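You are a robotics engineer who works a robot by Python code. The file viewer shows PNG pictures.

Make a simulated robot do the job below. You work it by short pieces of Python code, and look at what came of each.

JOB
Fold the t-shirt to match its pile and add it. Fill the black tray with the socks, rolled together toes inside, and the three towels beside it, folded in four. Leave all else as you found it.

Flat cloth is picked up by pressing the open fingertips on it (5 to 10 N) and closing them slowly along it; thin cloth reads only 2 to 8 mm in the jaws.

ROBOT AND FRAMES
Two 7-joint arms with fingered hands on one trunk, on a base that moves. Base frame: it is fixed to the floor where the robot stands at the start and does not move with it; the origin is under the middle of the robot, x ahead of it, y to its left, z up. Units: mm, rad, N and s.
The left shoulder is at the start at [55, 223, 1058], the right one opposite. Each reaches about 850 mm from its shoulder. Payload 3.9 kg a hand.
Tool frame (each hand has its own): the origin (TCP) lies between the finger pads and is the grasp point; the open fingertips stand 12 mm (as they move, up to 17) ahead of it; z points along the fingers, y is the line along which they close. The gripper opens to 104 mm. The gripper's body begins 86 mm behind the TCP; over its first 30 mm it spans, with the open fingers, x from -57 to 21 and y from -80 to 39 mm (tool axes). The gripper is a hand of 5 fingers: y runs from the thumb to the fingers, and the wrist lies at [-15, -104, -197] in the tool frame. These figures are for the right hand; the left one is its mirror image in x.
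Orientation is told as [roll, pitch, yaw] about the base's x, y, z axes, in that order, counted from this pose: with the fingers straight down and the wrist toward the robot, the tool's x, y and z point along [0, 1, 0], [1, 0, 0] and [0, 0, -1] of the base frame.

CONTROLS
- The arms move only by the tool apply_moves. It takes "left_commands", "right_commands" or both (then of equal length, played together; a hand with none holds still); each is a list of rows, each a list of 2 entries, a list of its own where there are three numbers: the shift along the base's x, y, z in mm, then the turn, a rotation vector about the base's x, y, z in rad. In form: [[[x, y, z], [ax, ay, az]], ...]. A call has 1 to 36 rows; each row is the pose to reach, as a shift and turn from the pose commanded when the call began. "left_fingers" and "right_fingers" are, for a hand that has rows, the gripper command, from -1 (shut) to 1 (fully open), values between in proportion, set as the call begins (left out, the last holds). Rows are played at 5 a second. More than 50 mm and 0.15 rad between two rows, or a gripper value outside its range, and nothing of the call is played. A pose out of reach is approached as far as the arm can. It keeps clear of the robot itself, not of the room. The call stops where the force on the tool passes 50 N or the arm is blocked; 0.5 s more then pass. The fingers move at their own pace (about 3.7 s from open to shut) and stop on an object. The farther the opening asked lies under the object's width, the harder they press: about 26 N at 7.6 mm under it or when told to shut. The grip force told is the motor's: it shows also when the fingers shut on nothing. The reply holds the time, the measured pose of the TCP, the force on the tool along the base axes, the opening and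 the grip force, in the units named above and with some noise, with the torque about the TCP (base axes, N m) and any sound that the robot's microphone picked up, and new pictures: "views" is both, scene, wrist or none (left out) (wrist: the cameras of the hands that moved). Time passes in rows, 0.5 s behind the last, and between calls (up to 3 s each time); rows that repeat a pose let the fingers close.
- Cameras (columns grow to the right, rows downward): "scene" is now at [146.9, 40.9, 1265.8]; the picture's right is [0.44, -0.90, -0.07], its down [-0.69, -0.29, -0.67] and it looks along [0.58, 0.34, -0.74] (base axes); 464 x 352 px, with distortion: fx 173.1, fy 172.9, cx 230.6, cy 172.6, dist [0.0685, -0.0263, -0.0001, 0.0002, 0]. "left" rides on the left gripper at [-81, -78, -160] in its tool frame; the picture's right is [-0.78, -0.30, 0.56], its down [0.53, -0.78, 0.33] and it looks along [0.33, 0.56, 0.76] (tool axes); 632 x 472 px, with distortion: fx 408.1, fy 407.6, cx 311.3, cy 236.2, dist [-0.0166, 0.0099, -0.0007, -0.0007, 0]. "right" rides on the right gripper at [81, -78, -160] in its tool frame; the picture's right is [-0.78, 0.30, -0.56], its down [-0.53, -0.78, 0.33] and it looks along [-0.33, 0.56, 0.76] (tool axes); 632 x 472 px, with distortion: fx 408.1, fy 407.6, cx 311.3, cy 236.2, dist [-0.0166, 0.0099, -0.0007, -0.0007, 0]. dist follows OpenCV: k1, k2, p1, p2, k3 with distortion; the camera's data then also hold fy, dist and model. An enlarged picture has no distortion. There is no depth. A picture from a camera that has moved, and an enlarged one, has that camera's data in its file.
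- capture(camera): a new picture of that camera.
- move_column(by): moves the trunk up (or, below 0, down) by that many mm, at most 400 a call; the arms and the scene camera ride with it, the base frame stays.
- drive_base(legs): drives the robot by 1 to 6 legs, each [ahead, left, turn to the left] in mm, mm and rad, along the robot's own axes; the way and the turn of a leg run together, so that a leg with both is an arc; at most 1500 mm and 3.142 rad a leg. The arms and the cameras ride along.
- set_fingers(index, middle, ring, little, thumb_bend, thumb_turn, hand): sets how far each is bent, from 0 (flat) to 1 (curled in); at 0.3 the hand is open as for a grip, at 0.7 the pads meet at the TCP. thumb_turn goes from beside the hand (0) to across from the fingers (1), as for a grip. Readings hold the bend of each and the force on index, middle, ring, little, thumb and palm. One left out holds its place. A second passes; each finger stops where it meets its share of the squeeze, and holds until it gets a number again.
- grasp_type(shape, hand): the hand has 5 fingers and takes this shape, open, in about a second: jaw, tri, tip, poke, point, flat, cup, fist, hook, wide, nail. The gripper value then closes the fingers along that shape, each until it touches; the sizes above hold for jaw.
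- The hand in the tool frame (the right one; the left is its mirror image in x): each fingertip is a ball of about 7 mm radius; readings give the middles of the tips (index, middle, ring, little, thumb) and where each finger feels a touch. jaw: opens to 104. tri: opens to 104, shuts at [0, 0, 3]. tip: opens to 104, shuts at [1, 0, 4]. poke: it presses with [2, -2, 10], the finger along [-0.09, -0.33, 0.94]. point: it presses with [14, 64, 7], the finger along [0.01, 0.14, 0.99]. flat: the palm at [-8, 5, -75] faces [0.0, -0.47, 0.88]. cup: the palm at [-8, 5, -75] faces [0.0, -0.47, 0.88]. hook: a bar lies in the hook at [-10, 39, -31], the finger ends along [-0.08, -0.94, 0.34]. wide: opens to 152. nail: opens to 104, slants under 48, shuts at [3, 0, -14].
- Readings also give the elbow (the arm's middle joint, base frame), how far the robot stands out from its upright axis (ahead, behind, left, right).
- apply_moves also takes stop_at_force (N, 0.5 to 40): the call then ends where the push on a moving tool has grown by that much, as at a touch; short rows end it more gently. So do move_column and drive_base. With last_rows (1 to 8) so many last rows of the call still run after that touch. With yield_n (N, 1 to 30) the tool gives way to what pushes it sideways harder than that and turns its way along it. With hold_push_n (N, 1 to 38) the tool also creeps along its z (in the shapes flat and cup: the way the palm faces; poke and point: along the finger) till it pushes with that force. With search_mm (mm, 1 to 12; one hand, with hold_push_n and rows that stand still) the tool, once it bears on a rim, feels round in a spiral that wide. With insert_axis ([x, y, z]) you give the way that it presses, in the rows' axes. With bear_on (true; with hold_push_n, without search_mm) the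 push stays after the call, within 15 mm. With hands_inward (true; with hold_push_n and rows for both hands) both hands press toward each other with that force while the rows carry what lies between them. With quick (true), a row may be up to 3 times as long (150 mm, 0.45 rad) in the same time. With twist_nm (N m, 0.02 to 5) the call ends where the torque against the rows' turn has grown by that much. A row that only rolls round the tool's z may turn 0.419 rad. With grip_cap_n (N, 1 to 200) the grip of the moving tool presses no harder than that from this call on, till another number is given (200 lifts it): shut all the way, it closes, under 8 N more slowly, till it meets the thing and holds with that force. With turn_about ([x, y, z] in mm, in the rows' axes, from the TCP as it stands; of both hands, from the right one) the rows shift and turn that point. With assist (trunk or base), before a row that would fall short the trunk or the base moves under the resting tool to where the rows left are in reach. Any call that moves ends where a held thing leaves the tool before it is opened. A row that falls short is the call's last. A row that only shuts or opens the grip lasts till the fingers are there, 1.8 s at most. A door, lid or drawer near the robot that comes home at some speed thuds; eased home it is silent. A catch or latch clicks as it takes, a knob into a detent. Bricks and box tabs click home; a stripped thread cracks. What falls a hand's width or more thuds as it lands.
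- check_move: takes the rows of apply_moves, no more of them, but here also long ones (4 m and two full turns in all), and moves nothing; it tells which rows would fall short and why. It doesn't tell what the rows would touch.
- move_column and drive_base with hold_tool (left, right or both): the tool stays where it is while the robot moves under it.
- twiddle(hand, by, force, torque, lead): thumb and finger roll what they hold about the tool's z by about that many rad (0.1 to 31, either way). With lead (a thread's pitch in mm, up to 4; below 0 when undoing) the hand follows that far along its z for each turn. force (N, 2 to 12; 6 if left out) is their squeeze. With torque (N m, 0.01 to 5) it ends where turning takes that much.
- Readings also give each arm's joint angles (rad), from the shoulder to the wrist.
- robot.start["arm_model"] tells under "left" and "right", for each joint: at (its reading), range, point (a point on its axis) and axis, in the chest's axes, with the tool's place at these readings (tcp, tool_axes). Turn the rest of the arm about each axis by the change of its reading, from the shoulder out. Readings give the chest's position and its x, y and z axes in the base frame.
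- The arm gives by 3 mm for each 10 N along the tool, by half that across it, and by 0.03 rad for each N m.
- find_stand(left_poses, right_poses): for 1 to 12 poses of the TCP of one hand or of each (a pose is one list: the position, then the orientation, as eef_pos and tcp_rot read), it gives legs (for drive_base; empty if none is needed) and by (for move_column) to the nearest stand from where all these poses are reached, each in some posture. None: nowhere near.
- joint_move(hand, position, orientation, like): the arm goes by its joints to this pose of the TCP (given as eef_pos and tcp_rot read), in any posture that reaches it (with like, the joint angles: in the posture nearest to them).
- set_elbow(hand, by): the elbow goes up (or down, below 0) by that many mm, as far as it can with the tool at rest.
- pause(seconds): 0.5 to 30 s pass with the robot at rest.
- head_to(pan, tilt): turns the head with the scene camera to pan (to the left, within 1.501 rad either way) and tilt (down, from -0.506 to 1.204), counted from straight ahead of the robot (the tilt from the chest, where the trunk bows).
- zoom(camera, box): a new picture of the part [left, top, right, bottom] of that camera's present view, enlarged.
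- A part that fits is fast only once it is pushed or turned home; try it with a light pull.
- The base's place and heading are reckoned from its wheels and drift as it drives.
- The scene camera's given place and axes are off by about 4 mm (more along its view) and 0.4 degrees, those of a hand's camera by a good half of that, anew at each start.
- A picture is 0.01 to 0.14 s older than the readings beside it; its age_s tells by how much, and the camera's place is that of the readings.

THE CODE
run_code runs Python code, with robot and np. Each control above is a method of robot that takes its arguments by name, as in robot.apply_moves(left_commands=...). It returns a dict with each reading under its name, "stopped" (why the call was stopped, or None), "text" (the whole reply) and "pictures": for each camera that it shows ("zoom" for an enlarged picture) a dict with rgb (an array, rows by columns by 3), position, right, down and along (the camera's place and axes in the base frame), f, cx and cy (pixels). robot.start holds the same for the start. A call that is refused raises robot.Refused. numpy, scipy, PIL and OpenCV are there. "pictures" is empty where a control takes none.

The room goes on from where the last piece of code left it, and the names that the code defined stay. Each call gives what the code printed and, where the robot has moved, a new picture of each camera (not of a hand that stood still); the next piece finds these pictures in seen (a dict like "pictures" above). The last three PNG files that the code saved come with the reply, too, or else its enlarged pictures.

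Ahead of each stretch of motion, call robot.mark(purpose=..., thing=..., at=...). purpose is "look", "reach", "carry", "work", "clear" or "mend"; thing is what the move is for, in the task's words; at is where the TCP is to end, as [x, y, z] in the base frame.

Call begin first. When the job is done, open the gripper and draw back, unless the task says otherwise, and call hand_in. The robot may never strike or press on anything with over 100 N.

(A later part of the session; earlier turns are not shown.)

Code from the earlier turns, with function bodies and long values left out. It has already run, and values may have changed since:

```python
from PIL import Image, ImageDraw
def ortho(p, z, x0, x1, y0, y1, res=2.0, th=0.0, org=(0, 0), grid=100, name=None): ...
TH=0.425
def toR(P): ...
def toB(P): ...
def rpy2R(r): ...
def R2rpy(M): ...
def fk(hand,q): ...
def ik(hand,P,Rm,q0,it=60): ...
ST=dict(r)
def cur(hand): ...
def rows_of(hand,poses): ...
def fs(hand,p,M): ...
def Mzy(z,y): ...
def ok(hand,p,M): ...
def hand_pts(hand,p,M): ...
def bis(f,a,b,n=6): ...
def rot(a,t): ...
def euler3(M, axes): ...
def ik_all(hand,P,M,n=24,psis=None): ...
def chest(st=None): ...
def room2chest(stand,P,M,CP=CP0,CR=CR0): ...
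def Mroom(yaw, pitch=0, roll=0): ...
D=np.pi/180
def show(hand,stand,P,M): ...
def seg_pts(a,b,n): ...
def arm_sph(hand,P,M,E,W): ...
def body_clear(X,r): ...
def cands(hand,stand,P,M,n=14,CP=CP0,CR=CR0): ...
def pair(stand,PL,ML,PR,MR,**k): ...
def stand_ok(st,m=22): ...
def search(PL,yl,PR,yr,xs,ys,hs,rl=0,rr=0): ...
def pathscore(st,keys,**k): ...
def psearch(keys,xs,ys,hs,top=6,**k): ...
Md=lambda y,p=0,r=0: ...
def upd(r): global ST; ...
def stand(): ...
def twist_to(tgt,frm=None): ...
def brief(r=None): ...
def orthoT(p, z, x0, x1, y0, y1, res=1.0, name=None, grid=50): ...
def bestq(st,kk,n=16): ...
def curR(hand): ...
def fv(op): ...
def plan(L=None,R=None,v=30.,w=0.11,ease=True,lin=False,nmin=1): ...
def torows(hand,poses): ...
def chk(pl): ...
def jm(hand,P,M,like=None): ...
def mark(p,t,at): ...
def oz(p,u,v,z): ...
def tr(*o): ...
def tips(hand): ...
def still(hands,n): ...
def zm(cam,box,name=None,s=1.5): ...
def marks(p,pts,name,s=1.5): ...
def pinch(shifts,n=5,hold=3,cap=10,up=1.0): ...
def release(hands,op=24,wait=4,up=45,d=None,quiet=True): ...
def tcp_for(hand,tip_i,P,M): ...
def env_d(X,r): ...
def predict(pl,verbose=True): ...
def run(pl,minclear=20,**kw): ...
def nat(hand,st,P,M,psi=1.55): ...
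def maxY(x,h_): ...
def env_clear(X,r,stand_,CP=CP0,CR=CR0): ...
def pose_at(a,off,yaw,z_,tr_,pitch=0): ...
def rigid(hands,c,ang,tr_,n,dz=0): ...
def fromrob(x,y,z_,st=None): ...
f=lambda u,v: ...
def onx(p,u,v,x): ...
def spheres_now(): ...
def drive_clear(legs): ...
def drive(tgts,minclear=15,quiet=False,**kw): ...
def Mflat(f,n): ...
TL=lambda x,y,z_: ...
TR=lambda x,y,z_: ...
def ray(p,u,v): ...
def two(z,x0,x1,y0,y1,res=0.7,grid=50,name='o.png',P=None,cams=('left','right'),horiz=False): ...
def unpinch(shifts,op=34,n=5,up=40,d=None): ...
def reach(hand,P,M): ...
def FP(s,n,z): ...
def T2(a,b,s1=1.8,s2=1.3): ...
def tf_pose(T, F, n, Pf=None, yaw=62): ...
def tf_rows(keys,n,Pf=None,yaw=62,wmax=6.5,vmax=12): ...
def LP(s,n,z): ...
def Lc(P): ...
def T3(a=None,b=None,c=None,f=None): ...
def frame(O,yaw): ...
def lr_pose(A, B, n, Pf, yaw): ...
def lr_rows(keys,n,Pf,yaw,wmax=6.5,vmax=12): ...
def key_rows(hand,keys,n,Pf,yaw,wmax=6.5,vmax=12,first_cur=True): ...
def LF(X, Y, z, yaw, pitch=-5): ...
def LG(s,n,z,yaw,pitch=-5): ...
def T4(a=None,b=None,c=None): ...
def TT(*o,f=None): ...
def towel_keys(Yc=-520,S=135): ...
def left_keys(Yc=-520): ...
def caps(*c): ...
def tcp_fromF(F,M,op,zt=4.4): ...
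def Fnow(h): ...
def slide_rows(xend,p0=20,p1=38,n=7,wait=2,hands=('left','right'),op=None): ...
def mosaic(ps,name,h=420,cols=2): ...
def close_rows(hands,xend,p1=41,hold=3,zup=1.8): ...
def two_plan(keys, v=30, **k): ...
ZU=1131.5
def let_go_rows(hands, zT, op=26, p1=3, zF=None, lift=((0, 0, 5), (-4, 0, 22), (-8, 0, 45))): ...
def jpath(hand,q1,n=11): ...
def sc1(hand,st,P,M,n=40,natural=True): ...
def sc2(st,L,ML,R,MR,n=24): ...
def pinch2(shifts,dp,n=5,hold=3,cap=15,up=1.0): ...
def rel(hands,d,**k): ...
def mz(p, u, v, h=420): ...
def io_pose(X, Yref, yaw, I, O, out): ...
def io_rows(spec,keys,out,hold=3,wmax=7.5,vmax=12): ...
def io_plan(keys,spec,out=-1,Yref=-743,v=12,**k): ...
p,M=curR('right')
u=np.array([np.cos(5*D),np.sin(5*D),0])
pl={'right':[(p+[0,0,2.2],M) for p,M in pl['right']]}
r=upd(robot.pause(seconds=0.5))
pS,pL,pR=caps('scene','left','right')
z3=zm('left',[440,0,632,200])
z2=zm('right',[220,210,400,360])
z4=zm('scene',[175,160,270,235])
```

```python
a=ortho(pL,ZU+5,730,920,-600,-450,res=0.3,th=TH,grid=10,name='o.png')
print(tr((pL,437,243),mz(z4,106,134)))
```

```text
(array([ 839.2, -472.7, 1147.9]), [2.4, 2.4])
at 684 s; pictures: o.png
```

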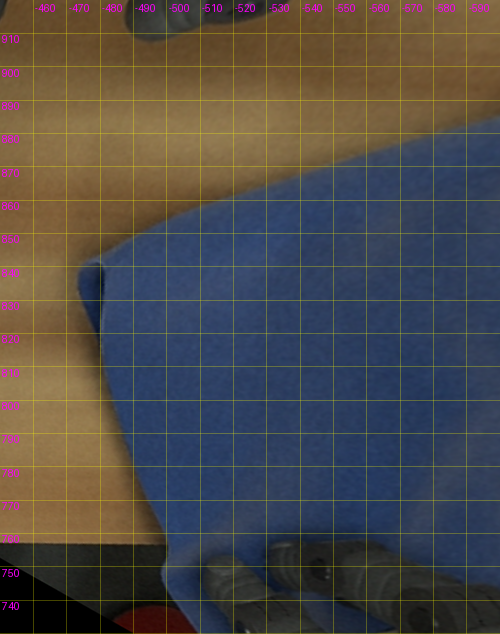

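```python
M2=Md(-72,1)
pl=plan(L=[((850,-488,1178),Md(-76,2)),((833.5,-505.5,1160),M2),((833.5,-505.5,1149),M2)],v=22);print(chk(pl))
mark('reach','blue towel',pl['left'][-1][0])
r=run(pl,quiet=True,minclear=5)
r=run(still(['left'],4),hold_push_n=4,force=True,quiet=True);print(tips('left'),ST['left_ft_force'])
r=pinch2({'left':12},{'left':1},cap=13)
print(tips('left'))
pS,pL,pR=caps('scene','left','right');z3=zm('left',[240,210,440,380]);z2=zm('right',[150,100,400,360]);z4=zm('scene',[175,160,270,235]);mosaic([z3,z2,z4],'m.png')
```

```text
['every row is in reach']
[[ 833.8 -526.5 1140.3]
 [ 850.3 -521.6 1140.2]
 [ 866.3 -516.4 1144.8]
 [ 880.9 -513.9 1155.8]
 [ 826.8 -485.3 1140.5]] [0.6, 0.1, 3.3]
["left joints allow a turn about the tool's z of: [1.396, -3.665]", 'stops so far: 2, the hardest at 82 N']
L [ 836.7 -517.3 1144.6] ypr [-72.   2.  -0.] F [-0.1 -0.5  2.4] open 0.0 grip 13.3 ff [0.0, 0.0, 0.1, 0.0, 0.0, 0.0] q [ 1.54  0.63 -1.33  1.49  1.8  -1.17 -0.43] elb [ 607. -199. 1275.]
R [ 740.6 -526.4 1140. ] ypr [ 5. 40. -0.] F [0.1 0.3 5.7] open 0.0 grip 13.2 ff [0.0, 0.0, 0.0, 0.1, 0.0, 0.0] q [ 1.87 -0.01 -1.98  2.14  0.45 -1.82  2.17] elb [ 645. -801. 1369.]
stand 324 -601 -0.4 chest z 1279.4 t 689.2
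[[ 831.2 -523.  1140.5]
 [ 848.4 -518.4 1140.9]
 [ 863.3 -508.2 1144.8]
 [ 876.7 -505.1 1156.7]
 [ 832.6 -508.8 1141.5]]
at 690 s; pictures: scene, left, m.png
```

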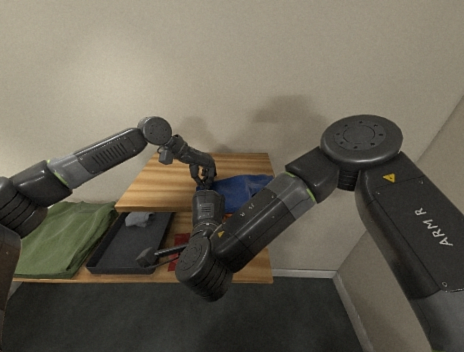

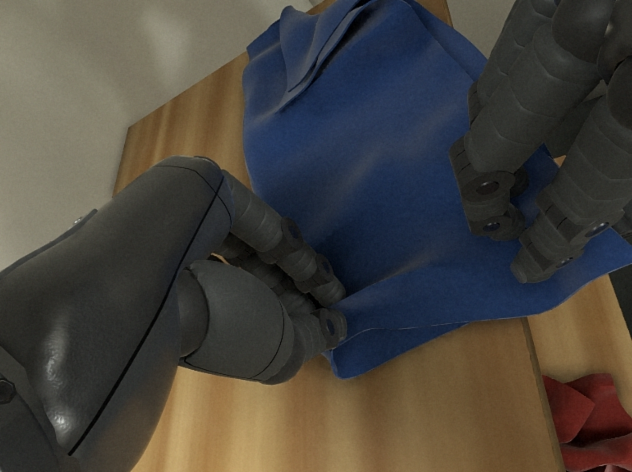

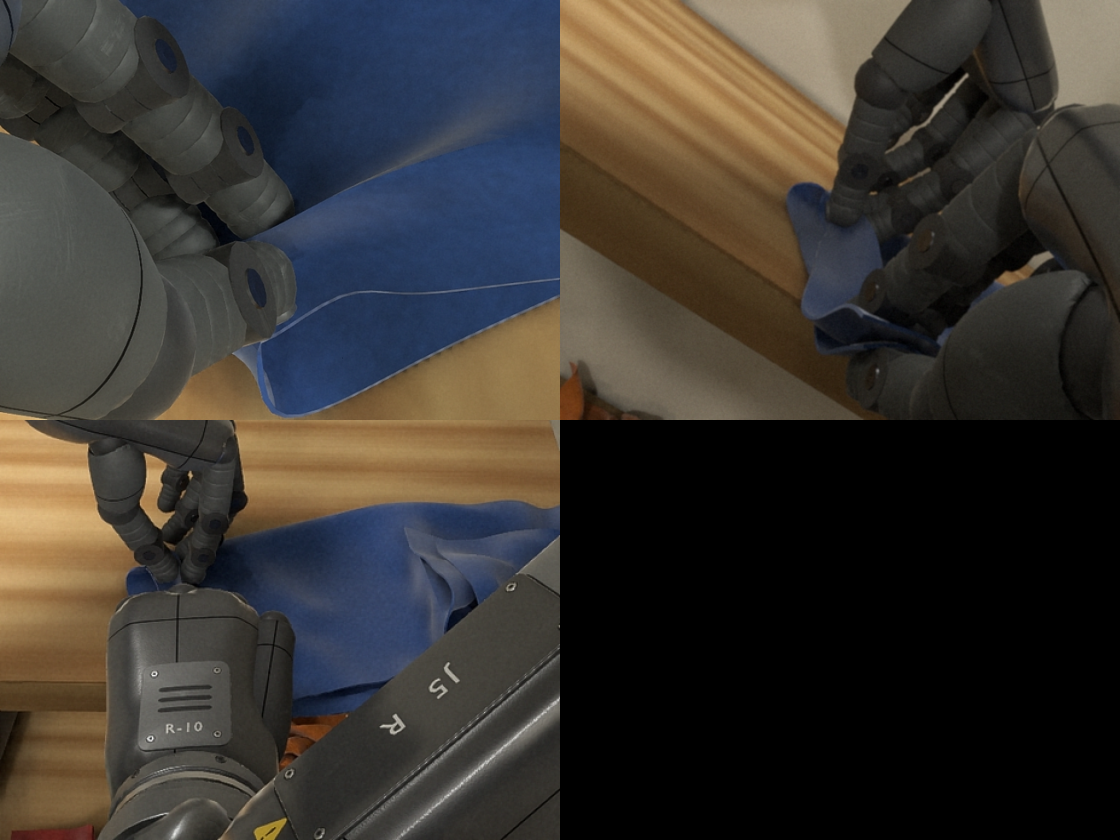

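```python
L=[((842,-519,1180),Md(-74,5)),((858,-520,1290),Md(-80,14)),((864,-480,1425),Md(-82,22))]
R=[((746,-524,1178),Md(8,38)),((762,-522,1290),Md(20,33)),((768,-480,1425),Md(28,30))]
pl=plan(L=L,R=R,v=30);print(len(pl['left']),chk(pl));predict(pl)
mark('mend','blue towel',R[-1][0])
r=run(pl,minclear=-20)
pS,pL,pR=caps('scene','left','right')
```

```text
12 ['every row is in reach']
pred left {} elbow end [ 617. -257. 1387.] q [ 1.9   0.43 -1.05  0.75  2.16 -1.6  -0.8 ]
pred right {} elbow end [ 576. -879. 1491.] q [ 2.28  0.23 -1.51  1.67  1.23 -1.13  1.21]
["left joints allow a turn about the tool's z of: [0.175, -2.793]", "right joints allow a turn about the tool's z of: [1.571, -2.269]", 'stops so far: 2, the hardest at 82 N']
L [ 864.4 -479.7 1424.5] ypr [-82.  22.   0.] F [-1.3  0.   0.2] open 0.0 grip 13.5 ff [0.0, 0.1, 0.1, 0.1, 0.1, 0.0] q [ 1.89  0.44 -1.04  0.76  2.16 -1.59 -0.78] elb [ 617. -255. 1386.]
R [ 768.1 -479.5 1422.1] ypr [28. 30. -0.] F [ 1.8 -0.2 -0.4] open 0.0 grip 13.3 ff [0.1, 0.0, 0.0, 0.1, 0.0, 0.1] q [ 2.28  0.23 -1.51  1.68  1.24 -1.13  1.21] elb [ 573. -880. 1493.]
stand 324 -601 -0.4 chest z 1279.3 t 692.5
at 695 s; pictures: scene, right, left
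```

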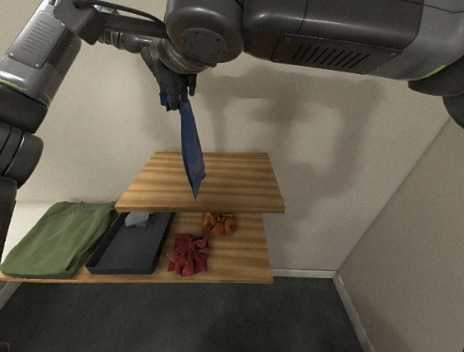

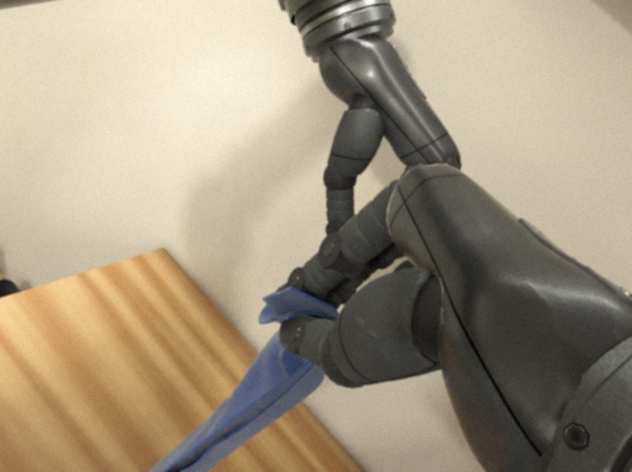

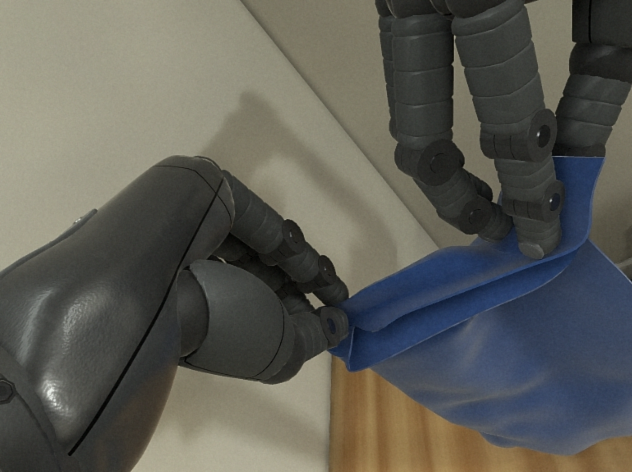

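```python
z4=zm('scene',[125,70,265,215],'z.png',1.8);z3=zm('left',[330,230,632,472],'z1.png',1.0)
print(onx(z4,228,305,740))
```

```text
[ 740.  -503.9 1193. ]
at 695 s; pictures: z.png, z1.png
```

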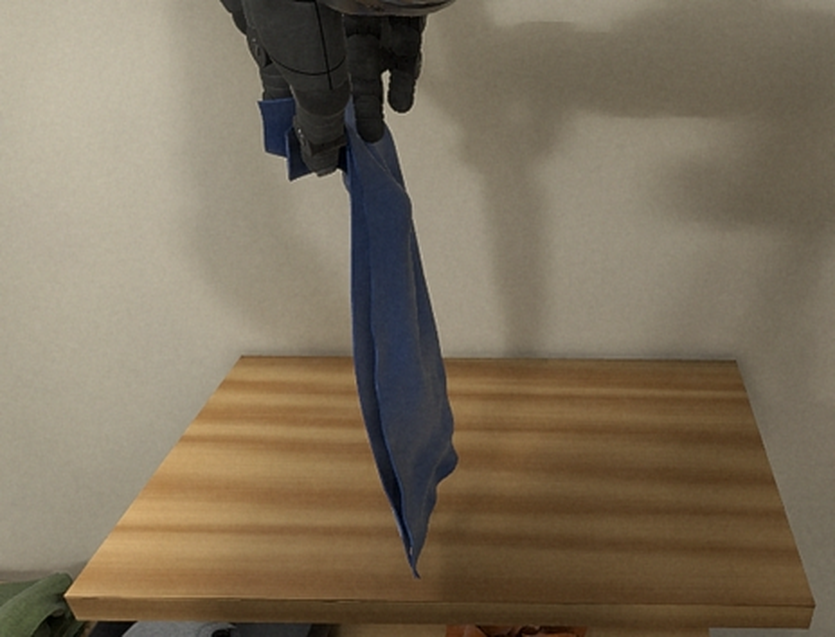

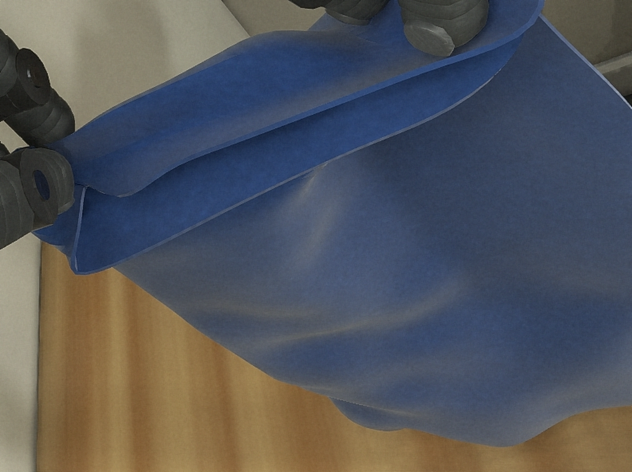

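```python
print(onx(z4,417/1.8,577/1.8,745))
def stag(keys,xr,xl,v=26,**k):
    # keys: (Y,Z,(yawR,pitchR),(yawL,pitchL))
    return plan(L=[((xl,Y,Z),Md(*l)) for Y,Z,r_,l in keys],R=[((xr,Y,Z),Md(*r_)) for Y,Z,r_,l in keys],v=v,**k)
pl=stag([(-505,1405,(28,30),(-82,20)),(-575,1366,(28,30),(-82,16)),(-640,1312,(28,30),(-82,14)),(-688,1262,(28,30),(-82,12))],768,864,v=22)
print(len(pl['left']),chk(pl));predict(pl)
mark('work','blue towel',pl['right'][-1][0])
r=run(pl,minclear=5)
pS,pL,pR=caps('scene','left','right');z4=zm('scene',[170,115,300,225],'z.png',1.6)
```

```text
[ 745.  -503.7 1165. ]
14 ['every row is in reach']
pred left {} elbow end [ 656. -345. 1328.] q [ 1.7   0.16 -1.24  1.    1.95 -1.21 -0.59]
pred right {} elbow end [  519. -1079.  1367.] q [ 2.02  0.95 -1.68  2.3   0.89 -0.92  1.21]
["left joints allow a turn about the tool's z of: [0.524, -2.443]", "right joints allow a turn about the tool's z of: [1.92, -0.524]", 'stops so far: 2, the hardest at 82 N']
L [ 864.5 -687.3 1261.2] ypr [-82.  12.   0.] F [-0.6  0.4  0. ] open 0.0 grip 12.9 ff [0.0, 0.0, 0.0, 0.0, 0.1, 0.0] q [ 1.7   0.16 -1.24  1.    1.95 -1.21 -0.59] elb [ 654. -343. 1328.]
R [ 767.8 -688.3 1261.6] ypr [28. 30.  0.] F [ 1.7  0.3 -0.7] open 0.0 grip 13.0 ff [0.0, 0.1, 0.1, 0.0, 0.0, 0.1] q [ 2.01  0.95 -1.67  2.3   0.89 -0.93  1.21] elb [  517. -1079.  1365.]
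stand 324 -601 -0.4 chest z 1279.4 t 699.0
at 699 s; pictures: scene, right, left, z.png
```

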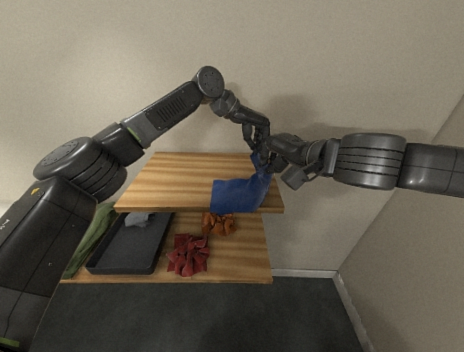

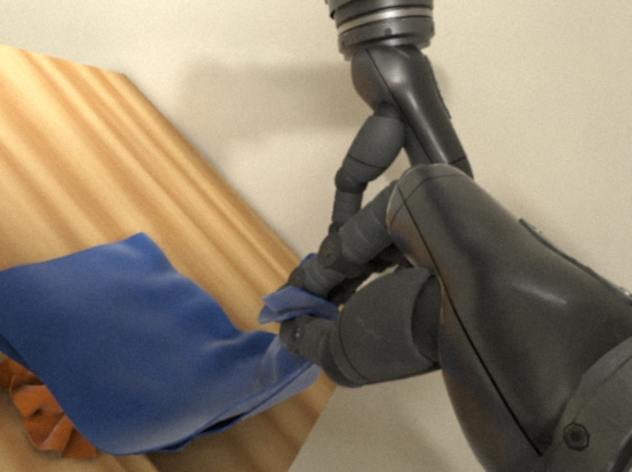

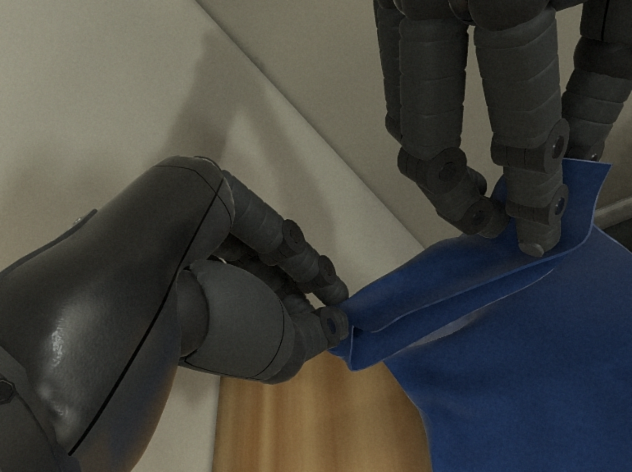

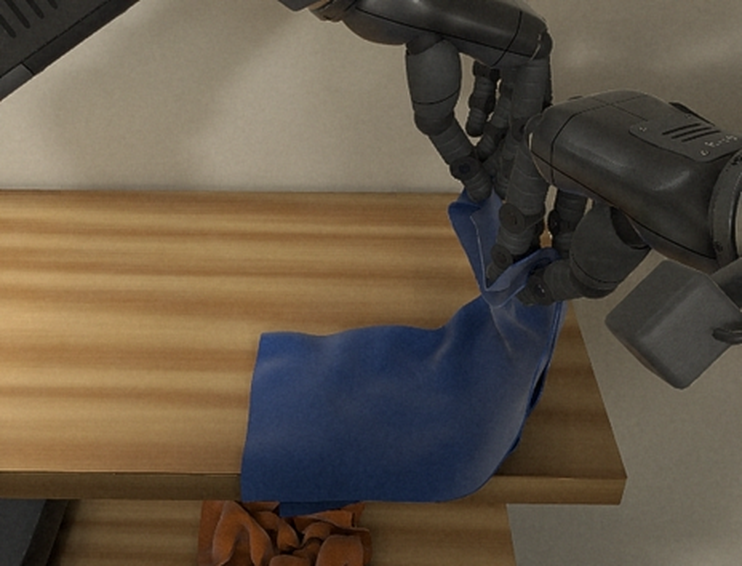

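```python
z5=zm('scene',[203,195,255,225],'z1.png',1.6);z6=zm('right',[0,220,200,472],'z2.png',1.0)
a=ortho(z4,ZU+3,710,920,-720,-500,res=0.35,th=TH,grid=10);b=ortho(pR,ZU+3,710,920,-720,-500,res=0.35,th=TH,grid=10);Image.fromarray(np.hstack([a,b])).save('o.png')
```

```text
at 699 s; pictures: z1.png, z2.png, o.png
```

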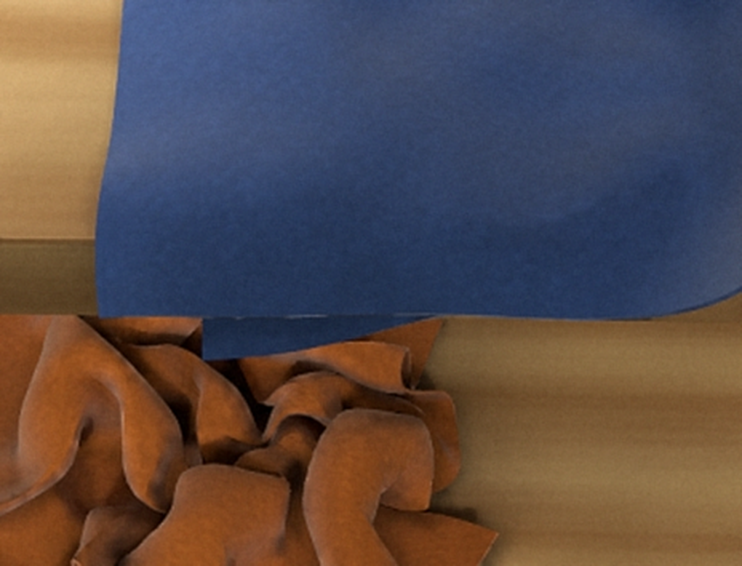

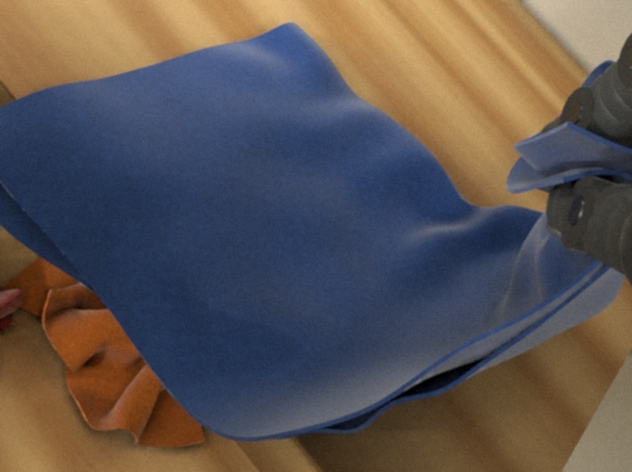

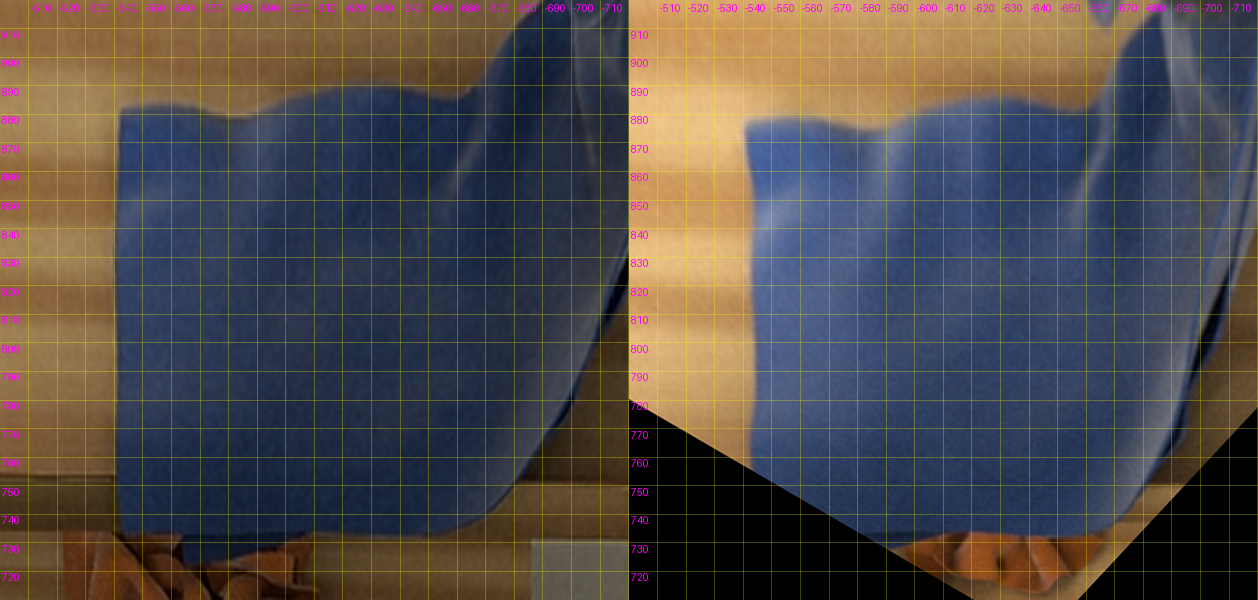

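```python
pl=stag([(-716,1250,(28,30),(-82,10))],768,864,v=12)
r=run(pl,minclear=5,quiet=True)
pS,pL,pR=caps('scene','left','right');z4=zm('scene',[180,125,300,225],'z.png',1.6);z6=zm('right',[0,220,360,472],'z2.png',1.2)
a=ortho(z4,ZU+3,710,920,-750,-530,res=0.35,th=TH,grid=10);b=ortho(pR,ZU+3,710,920,-750,-530,res=0.35,th=TH,grid=10);Image.fromarray(np.hstack([a,b])).save('o.png')
```

```text
at 700 s; pictures: scene, right, left, z.png, z2.png, o.png
```

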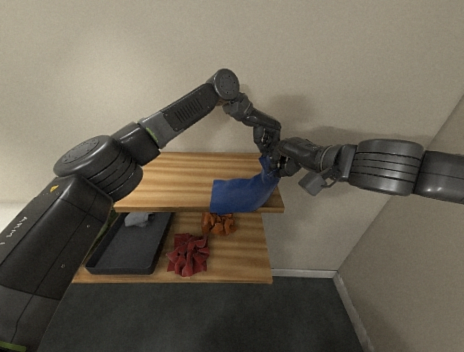

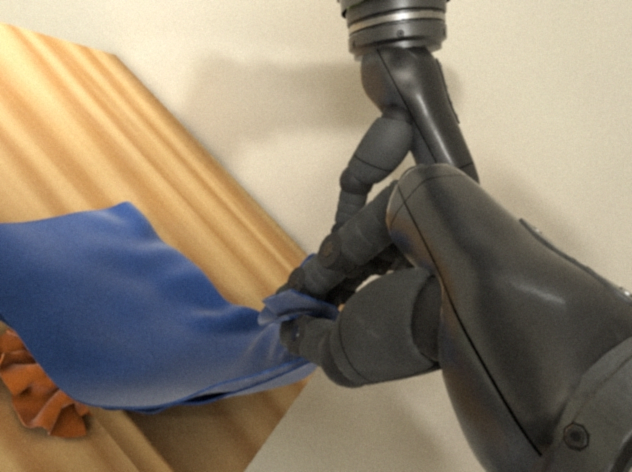

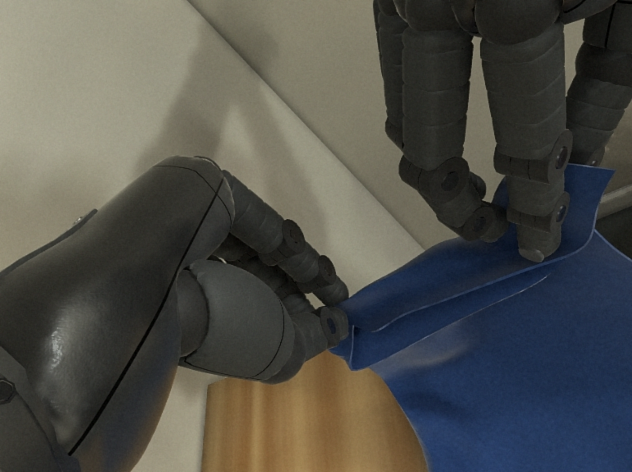

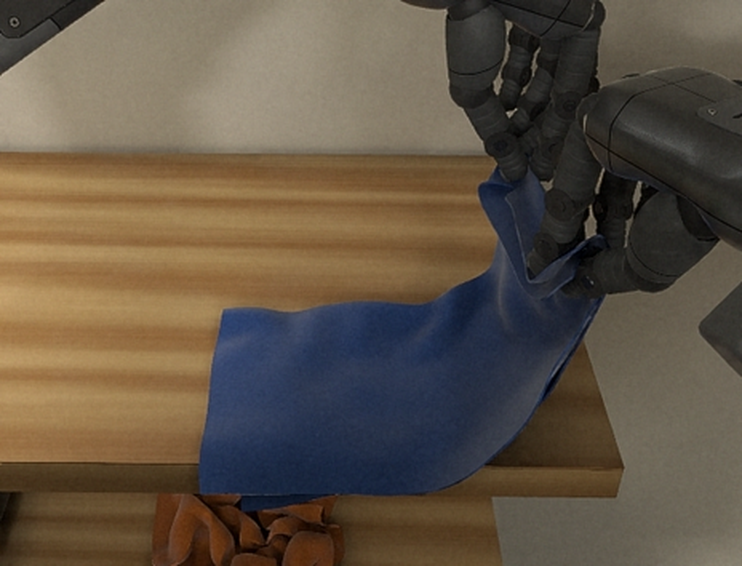

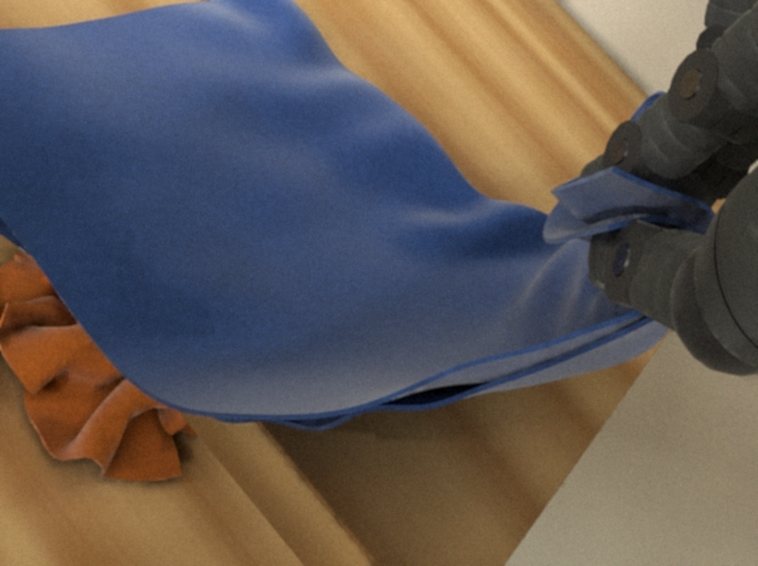

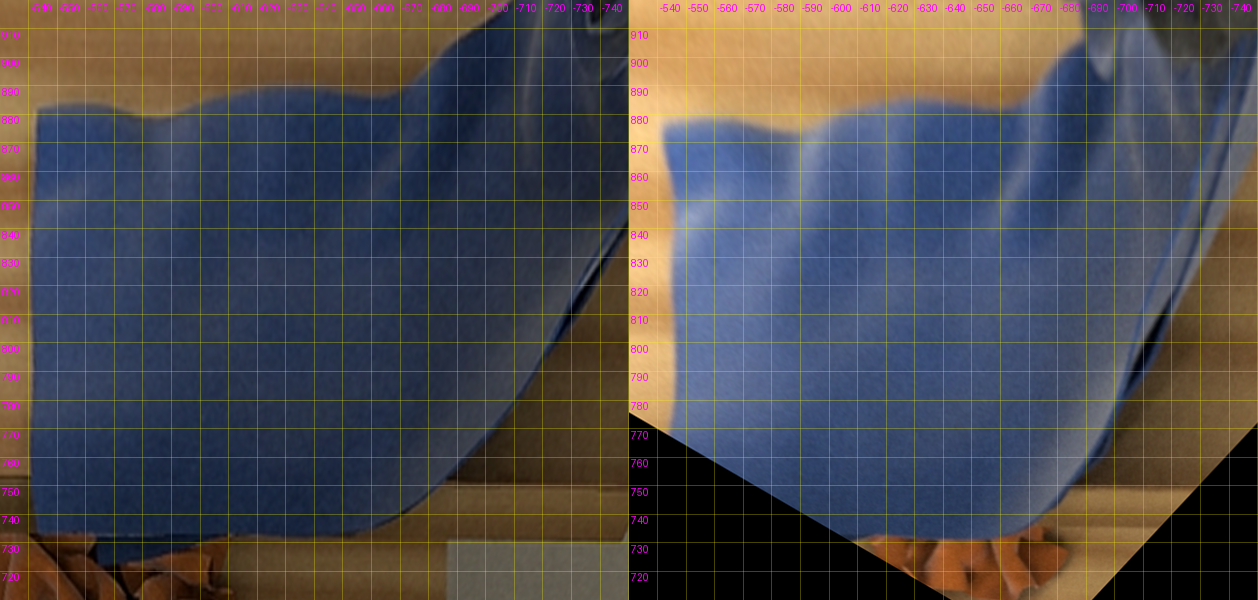

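```python
L=[((864,-685,1250),Md(-83,8)),((864,-634,1231),Md(-85,6)),((864,-600,1192),Md(-87,4)),((864,-586,1156),Md(-88,3))]
R=[((768,-683,1250),Md(24,30)),((768,-628,1232),Md(16,30)),((768,-592,1193),Md(10,29)),((768,-577,1154),Md(6,28))]
pl=plan(L=L,R=R,v=20);print(len(pl['left']),chk(pl));predict(pl)
mark('work','blue towel',R[-1][0])
r=run(pl,minclear=5)
pS,pL,pR=caps('scene','left','right');z4=zm('scene',[190,150,290,225]);z6=zm('right',[170,200,420,440]);z7=zm('left',[240,130,632,450]);mosaic([z4,z6,z7],'m.png')
a=ortho(pL,ZU+5,710,900,-660,-510,res=0.3,th=TH,grid=10);b=ortho(pR,ZU+3,710,900,-660,-510,res=0.3,th=TH,grid=10);Image.fromarray(np.hstack([a,b])).save('o.png')
```

```text
11 ['every row is in reach']
pred left {} elbow end [ 646. -284. 1279.] q [ 1.55  0.36 -1.29  1.13  1.93 -1.3  -0.79]
pred right {} elbow end [ 643. -900. 1352.] q [ 1.82  0.28 -1.79  2.16  0.58 -1.61  1.87]
["left joints allow a turn about the tool's z of: [0.698, -3.316]", "right joints allow a turn about the tool's z of: [1.222, -1.396]", 'stops so far: 2, the hardest at 82 N']
L [ 864.4 -585.7 1156. ] ypr [-88.   3.  -0.] F [-0.3  0.3  0.3] open 0.0 grip 12.9 ff [0.1, 0.1, 0.0, 0.0, 0.0, 0.1] q [ 1.55  0.35 -1.29  1.13  1.92 -1.31 -0.79] elb [ 646. -282. 1279.]
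R [ 768.7 -576.2 1153.8] ypr [ 6. 28.  0.] F [0.7 0.5 0. ] open 0.0 grip 12.9 ff [0.1, 0.0, 0.0, 0.0, 0.0, 0.1] q [ 1.81  0.3  -1.78  2.17  0.57 -1.61  1.86] elb [ 641. -900. 1351.]
stand 324 -601 -0.4 chest z 1279.4 t 703.8
at 704 s; pictures: scene, right, left, m.png, o.png
```

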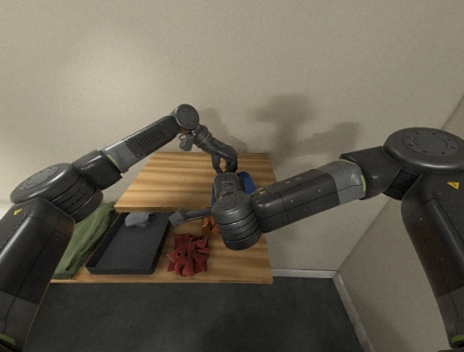

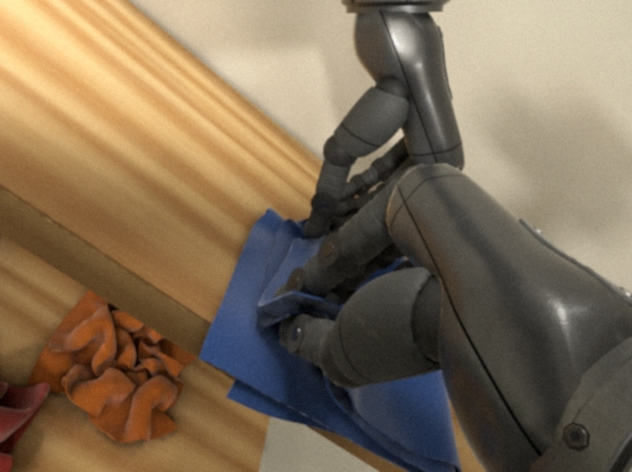

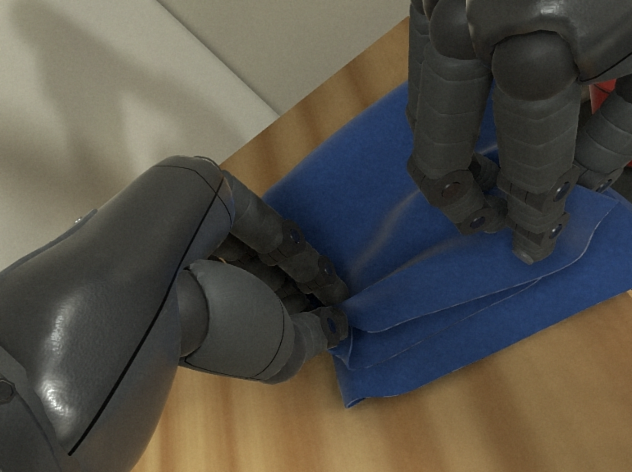

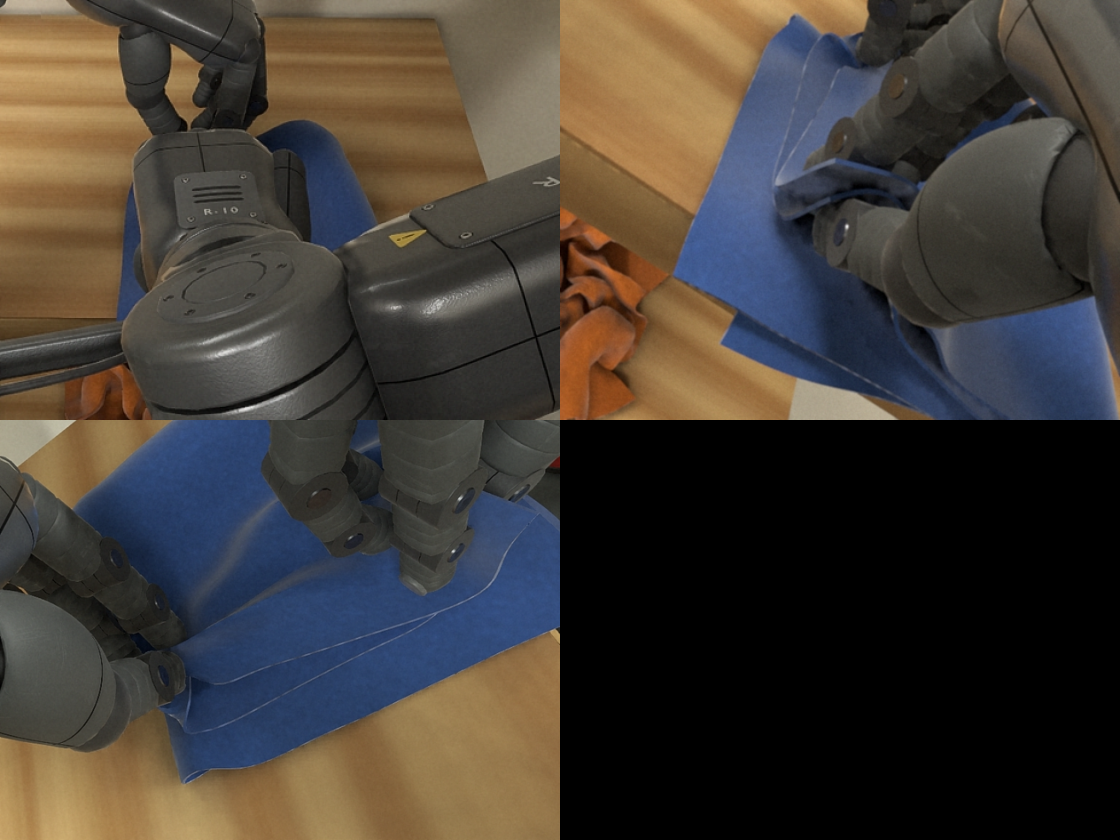

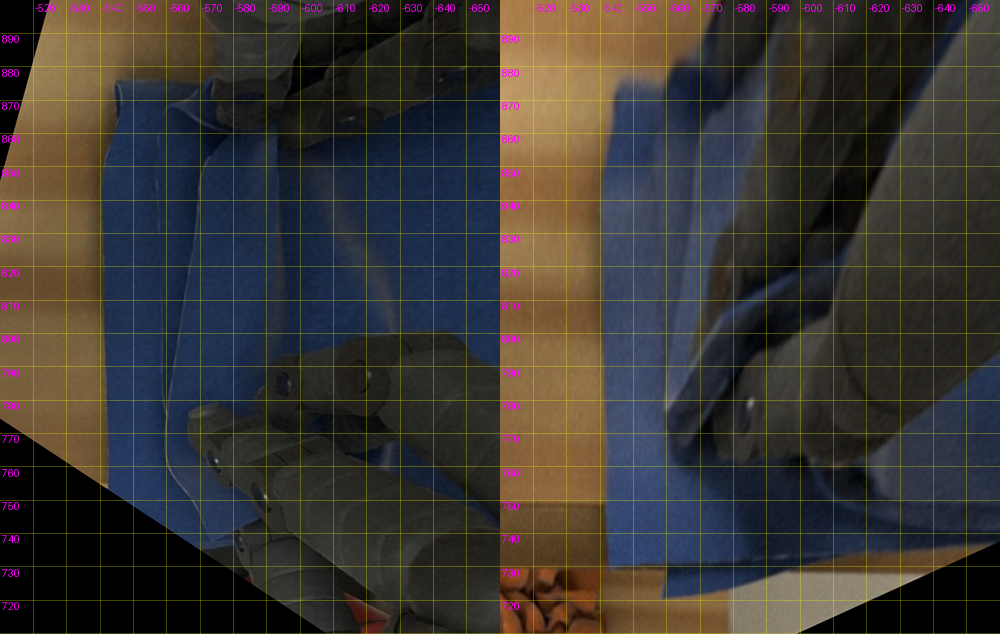

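```python
r=run(plan(L=[((865,-581,1152.5),None)],R=[((767,-570,1151),None)],v=6,ease=False),quiet=True,minclear=-10)
plR=let_go_rows(['right'],1143,op=39,zF=1149,lift=((0,0,5),(-4,-6,22),(-8,-22,42)))
p,M=curR('left');u=np.array([np.cos(-88*D),np.sin(-88*D),0]);rows=[]
for i in range(1,8):
    o=min(34,5.6*i);q=p-u*o/2;q[2]=1150.5;rows.append((q,Md(-88,1.5)))
rows+=[(q+d,Md(-88,1.5)) for d in ([0,0,5],[0,4,22],[0,12,44])]
pl={'left':rows,'right':plR['right']};print(len(rows),len(plR['right']))
mark('clear','blue towel',pl['right'][-1][0])
r=run(pl,lf=34,rf=39,minclear=-10)
pS,pL,pR=caps('scene','left','right');z6=zm('right',[130,170,420,440]);z7=zm('left',[200,100,632,430]);mosaic([z6,z7],'m.png')
a=ortho(pL,ZU+6,710,900,-720,-520,res=0.35,th=TH,grid=10);b=ortho(pR,ZU+6,710,900,-720,-520,res=0.35,th=TH,grid=10);Image.fromarray(np.hstack([a,b])).save('o.png')
```

```text
10 10
["left joints allow a turn about the tool's z of: [0.698, -3.316]", "right joints allow a turn about the tool's z of: [2.094, -4.014]", 'stops so far: 2, the hardest at 82 N']
L [ 864.6 -552.2 1193.9] ypr [-88.   1.  -0.] F [ 0.5 -0.   0.6] open 34.8 grip 0.0 ff [0.0, 0.1, 0.0, 0.0, 0.0, 0.1] q [ 1.62  0.4  -1.28  1.11  1.96 -1.4  -0.78] elb [ 640. -269. 1302.]
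R [ 739.8 -594.6 1191.5] ypr [ 6.  6. -0.] F [ 0.1 -0.3 -0.3] open 38.9 grip 0.1 ff [0.0, 0.0, 0.0, 0.1, 0.1, 0.0] q [ 1.9   0.38 -1.57  2.06  1.14 -1.55  1.59] elb [ 625. -926. 1380.]
stand 324 -601 -0.4 chest z 1279.4 t 707.3
at 707 s; pictures: scene, right, left, m.png, o.png
```

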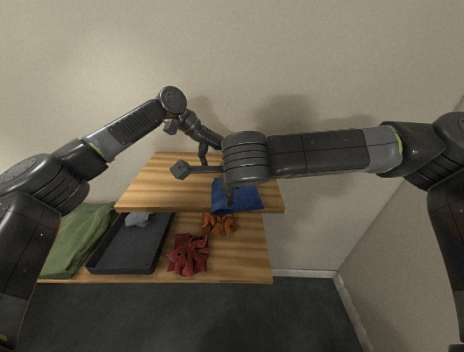

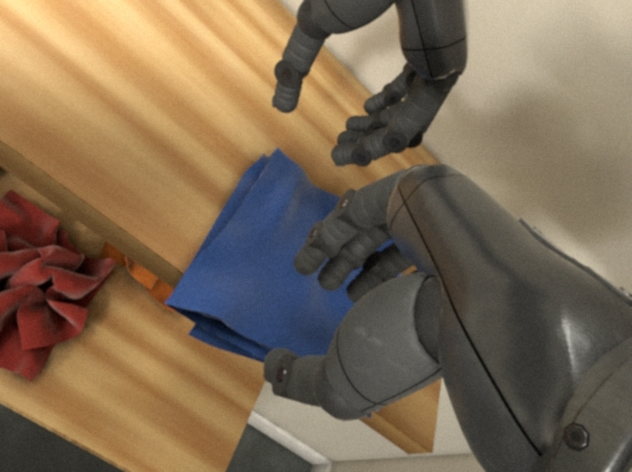

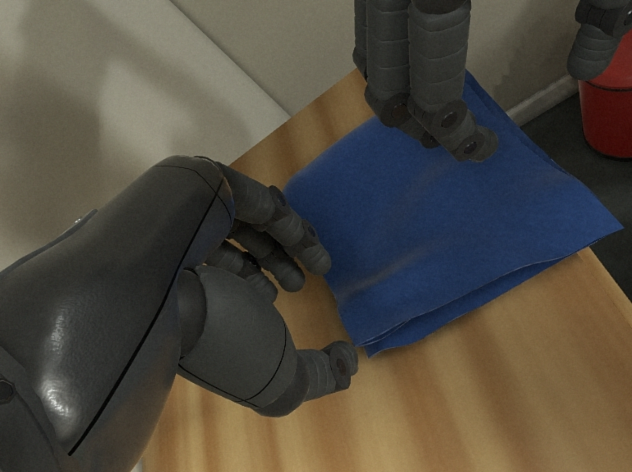

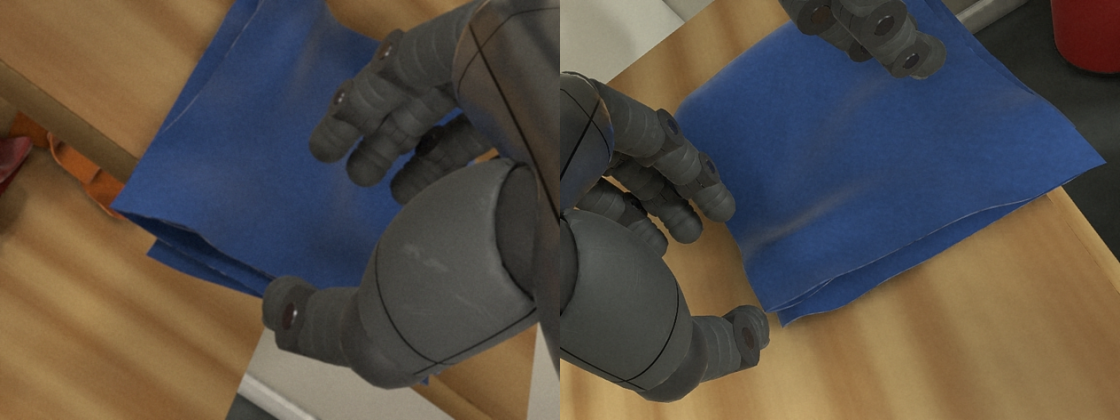

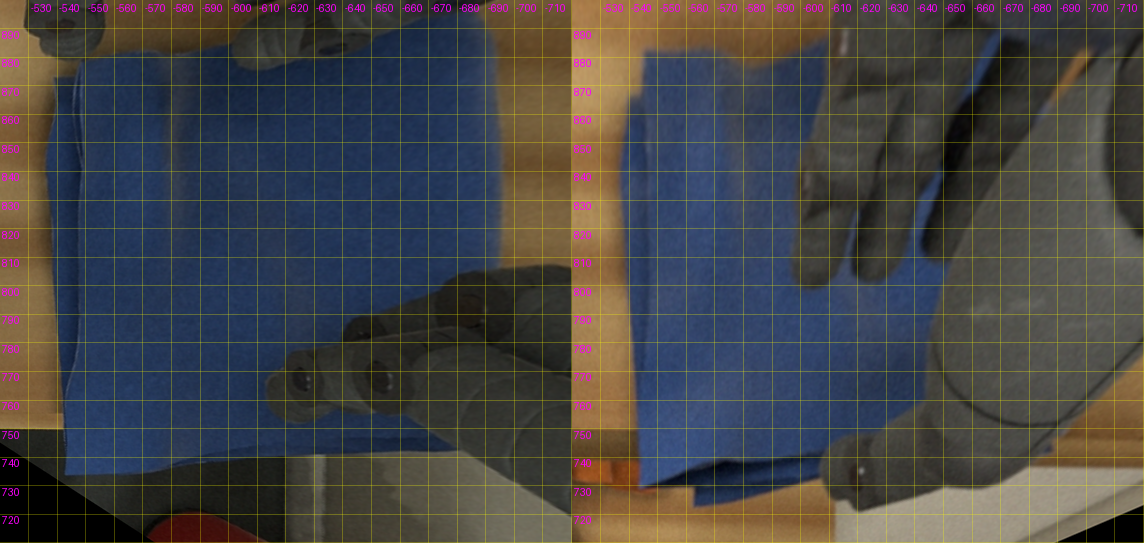

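```python
YW={'left':-28,'right':28};ML,MR=Md(-28,24),Md(28,24)
FL,FR=np.array([763,-579,1145.5]),np.array([770,-663,1146.])
L=[((800,-530,1200),Md(-58,12)),(tcp_fromF(FL+[0,0,32],ML,58),ML),(tcp_fromF(FL,ML,58),ML)]
R=[((738,-665,1192),Md(20,16)),(tcp_fromF(FR+[0,0,34],MR,58),MR),(tcp_fromF(FR,MR,58),MR)]
pl=plan(L=L,R=R,v=26);print(len(pl['left']),chk(pl));predict(pl)
mark('reach','blue towel',R[-1][0])
r=run(pl,lf=58,rf=58,minclear=5,quiet=True);print(Fnow('left'),Fnow('right'),ST['left_ft_force'],ST['right_ft_force'])
if not r['stopped']:
    r=run(slide_rows(755,p0=24,p1=36,n=4,wait=3),hold_push_n=2.5,force=True);print(Fnow('left'),Fnow('right'))
pS,pL,pR=caps('scene','left','right');z6=zm('right',[100,120,420,380]);z7=zm('left',[220,120,540,380]);z8=zm('scene',[190,165,290,235]);mosaic([z6,z7,z8],'m.png')
```

```text
13 ['every row is in reach']
pred left {} elbow end [ 581. -165. 1255.] q [ 1.46  0.77 -1.49  2.4   0.52 -1.23  1.29]
pred right {} elbow end [  546. -1074.  1290.] q [ 1.63  0.92 -1.67  2.41  0.55 -1.05  1.32]
[ 761.52 -579.88 1146.45] [ 769.62 -663.3  1145.76] [0.5, 0.2, 0.0] [0.0, 0.2, -0.2]
["left joints allow a turn about the tool's z of: [1.396, -0.873]", "right joints allow a turn about the tool's z of: [0.0, -1.222]", 'stops so far: 2, the hardest at 82 N']
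L [ 730.  -563.3 1122.6] ypr [-28.  36.   0.] F [ 0.7 -1.   1.1] open 57.0 grip 0.0 ff [0.1, 0.0, 0.0, 0.0, 0.1, 0.1] q [ 1.26  0.81 -1.51  2.46  0.08 -1.19  1.38] elb [ 560. -154. 1208.]
R [ 730.  -684.  1122.8] ypr [28. 36.  0.] F [-0.   0.7  0.8] open 56.6 grip 0.1 ff [0.1, 0.0, 0.0, 0.1, 0.0, 0.1] q [ 1.4   1.01 -1.65  2.5   0.08 -1.02  1.46] elb [  517. -1090.  1245.]
stand 324 -601 -0.4 chest z 1279.4 t 713.0
[ 758.06 -578.12 1141.45] [ 758.8  -668.81 1141.13]
at 713 s; pictures: scene, right, left, m.png
```

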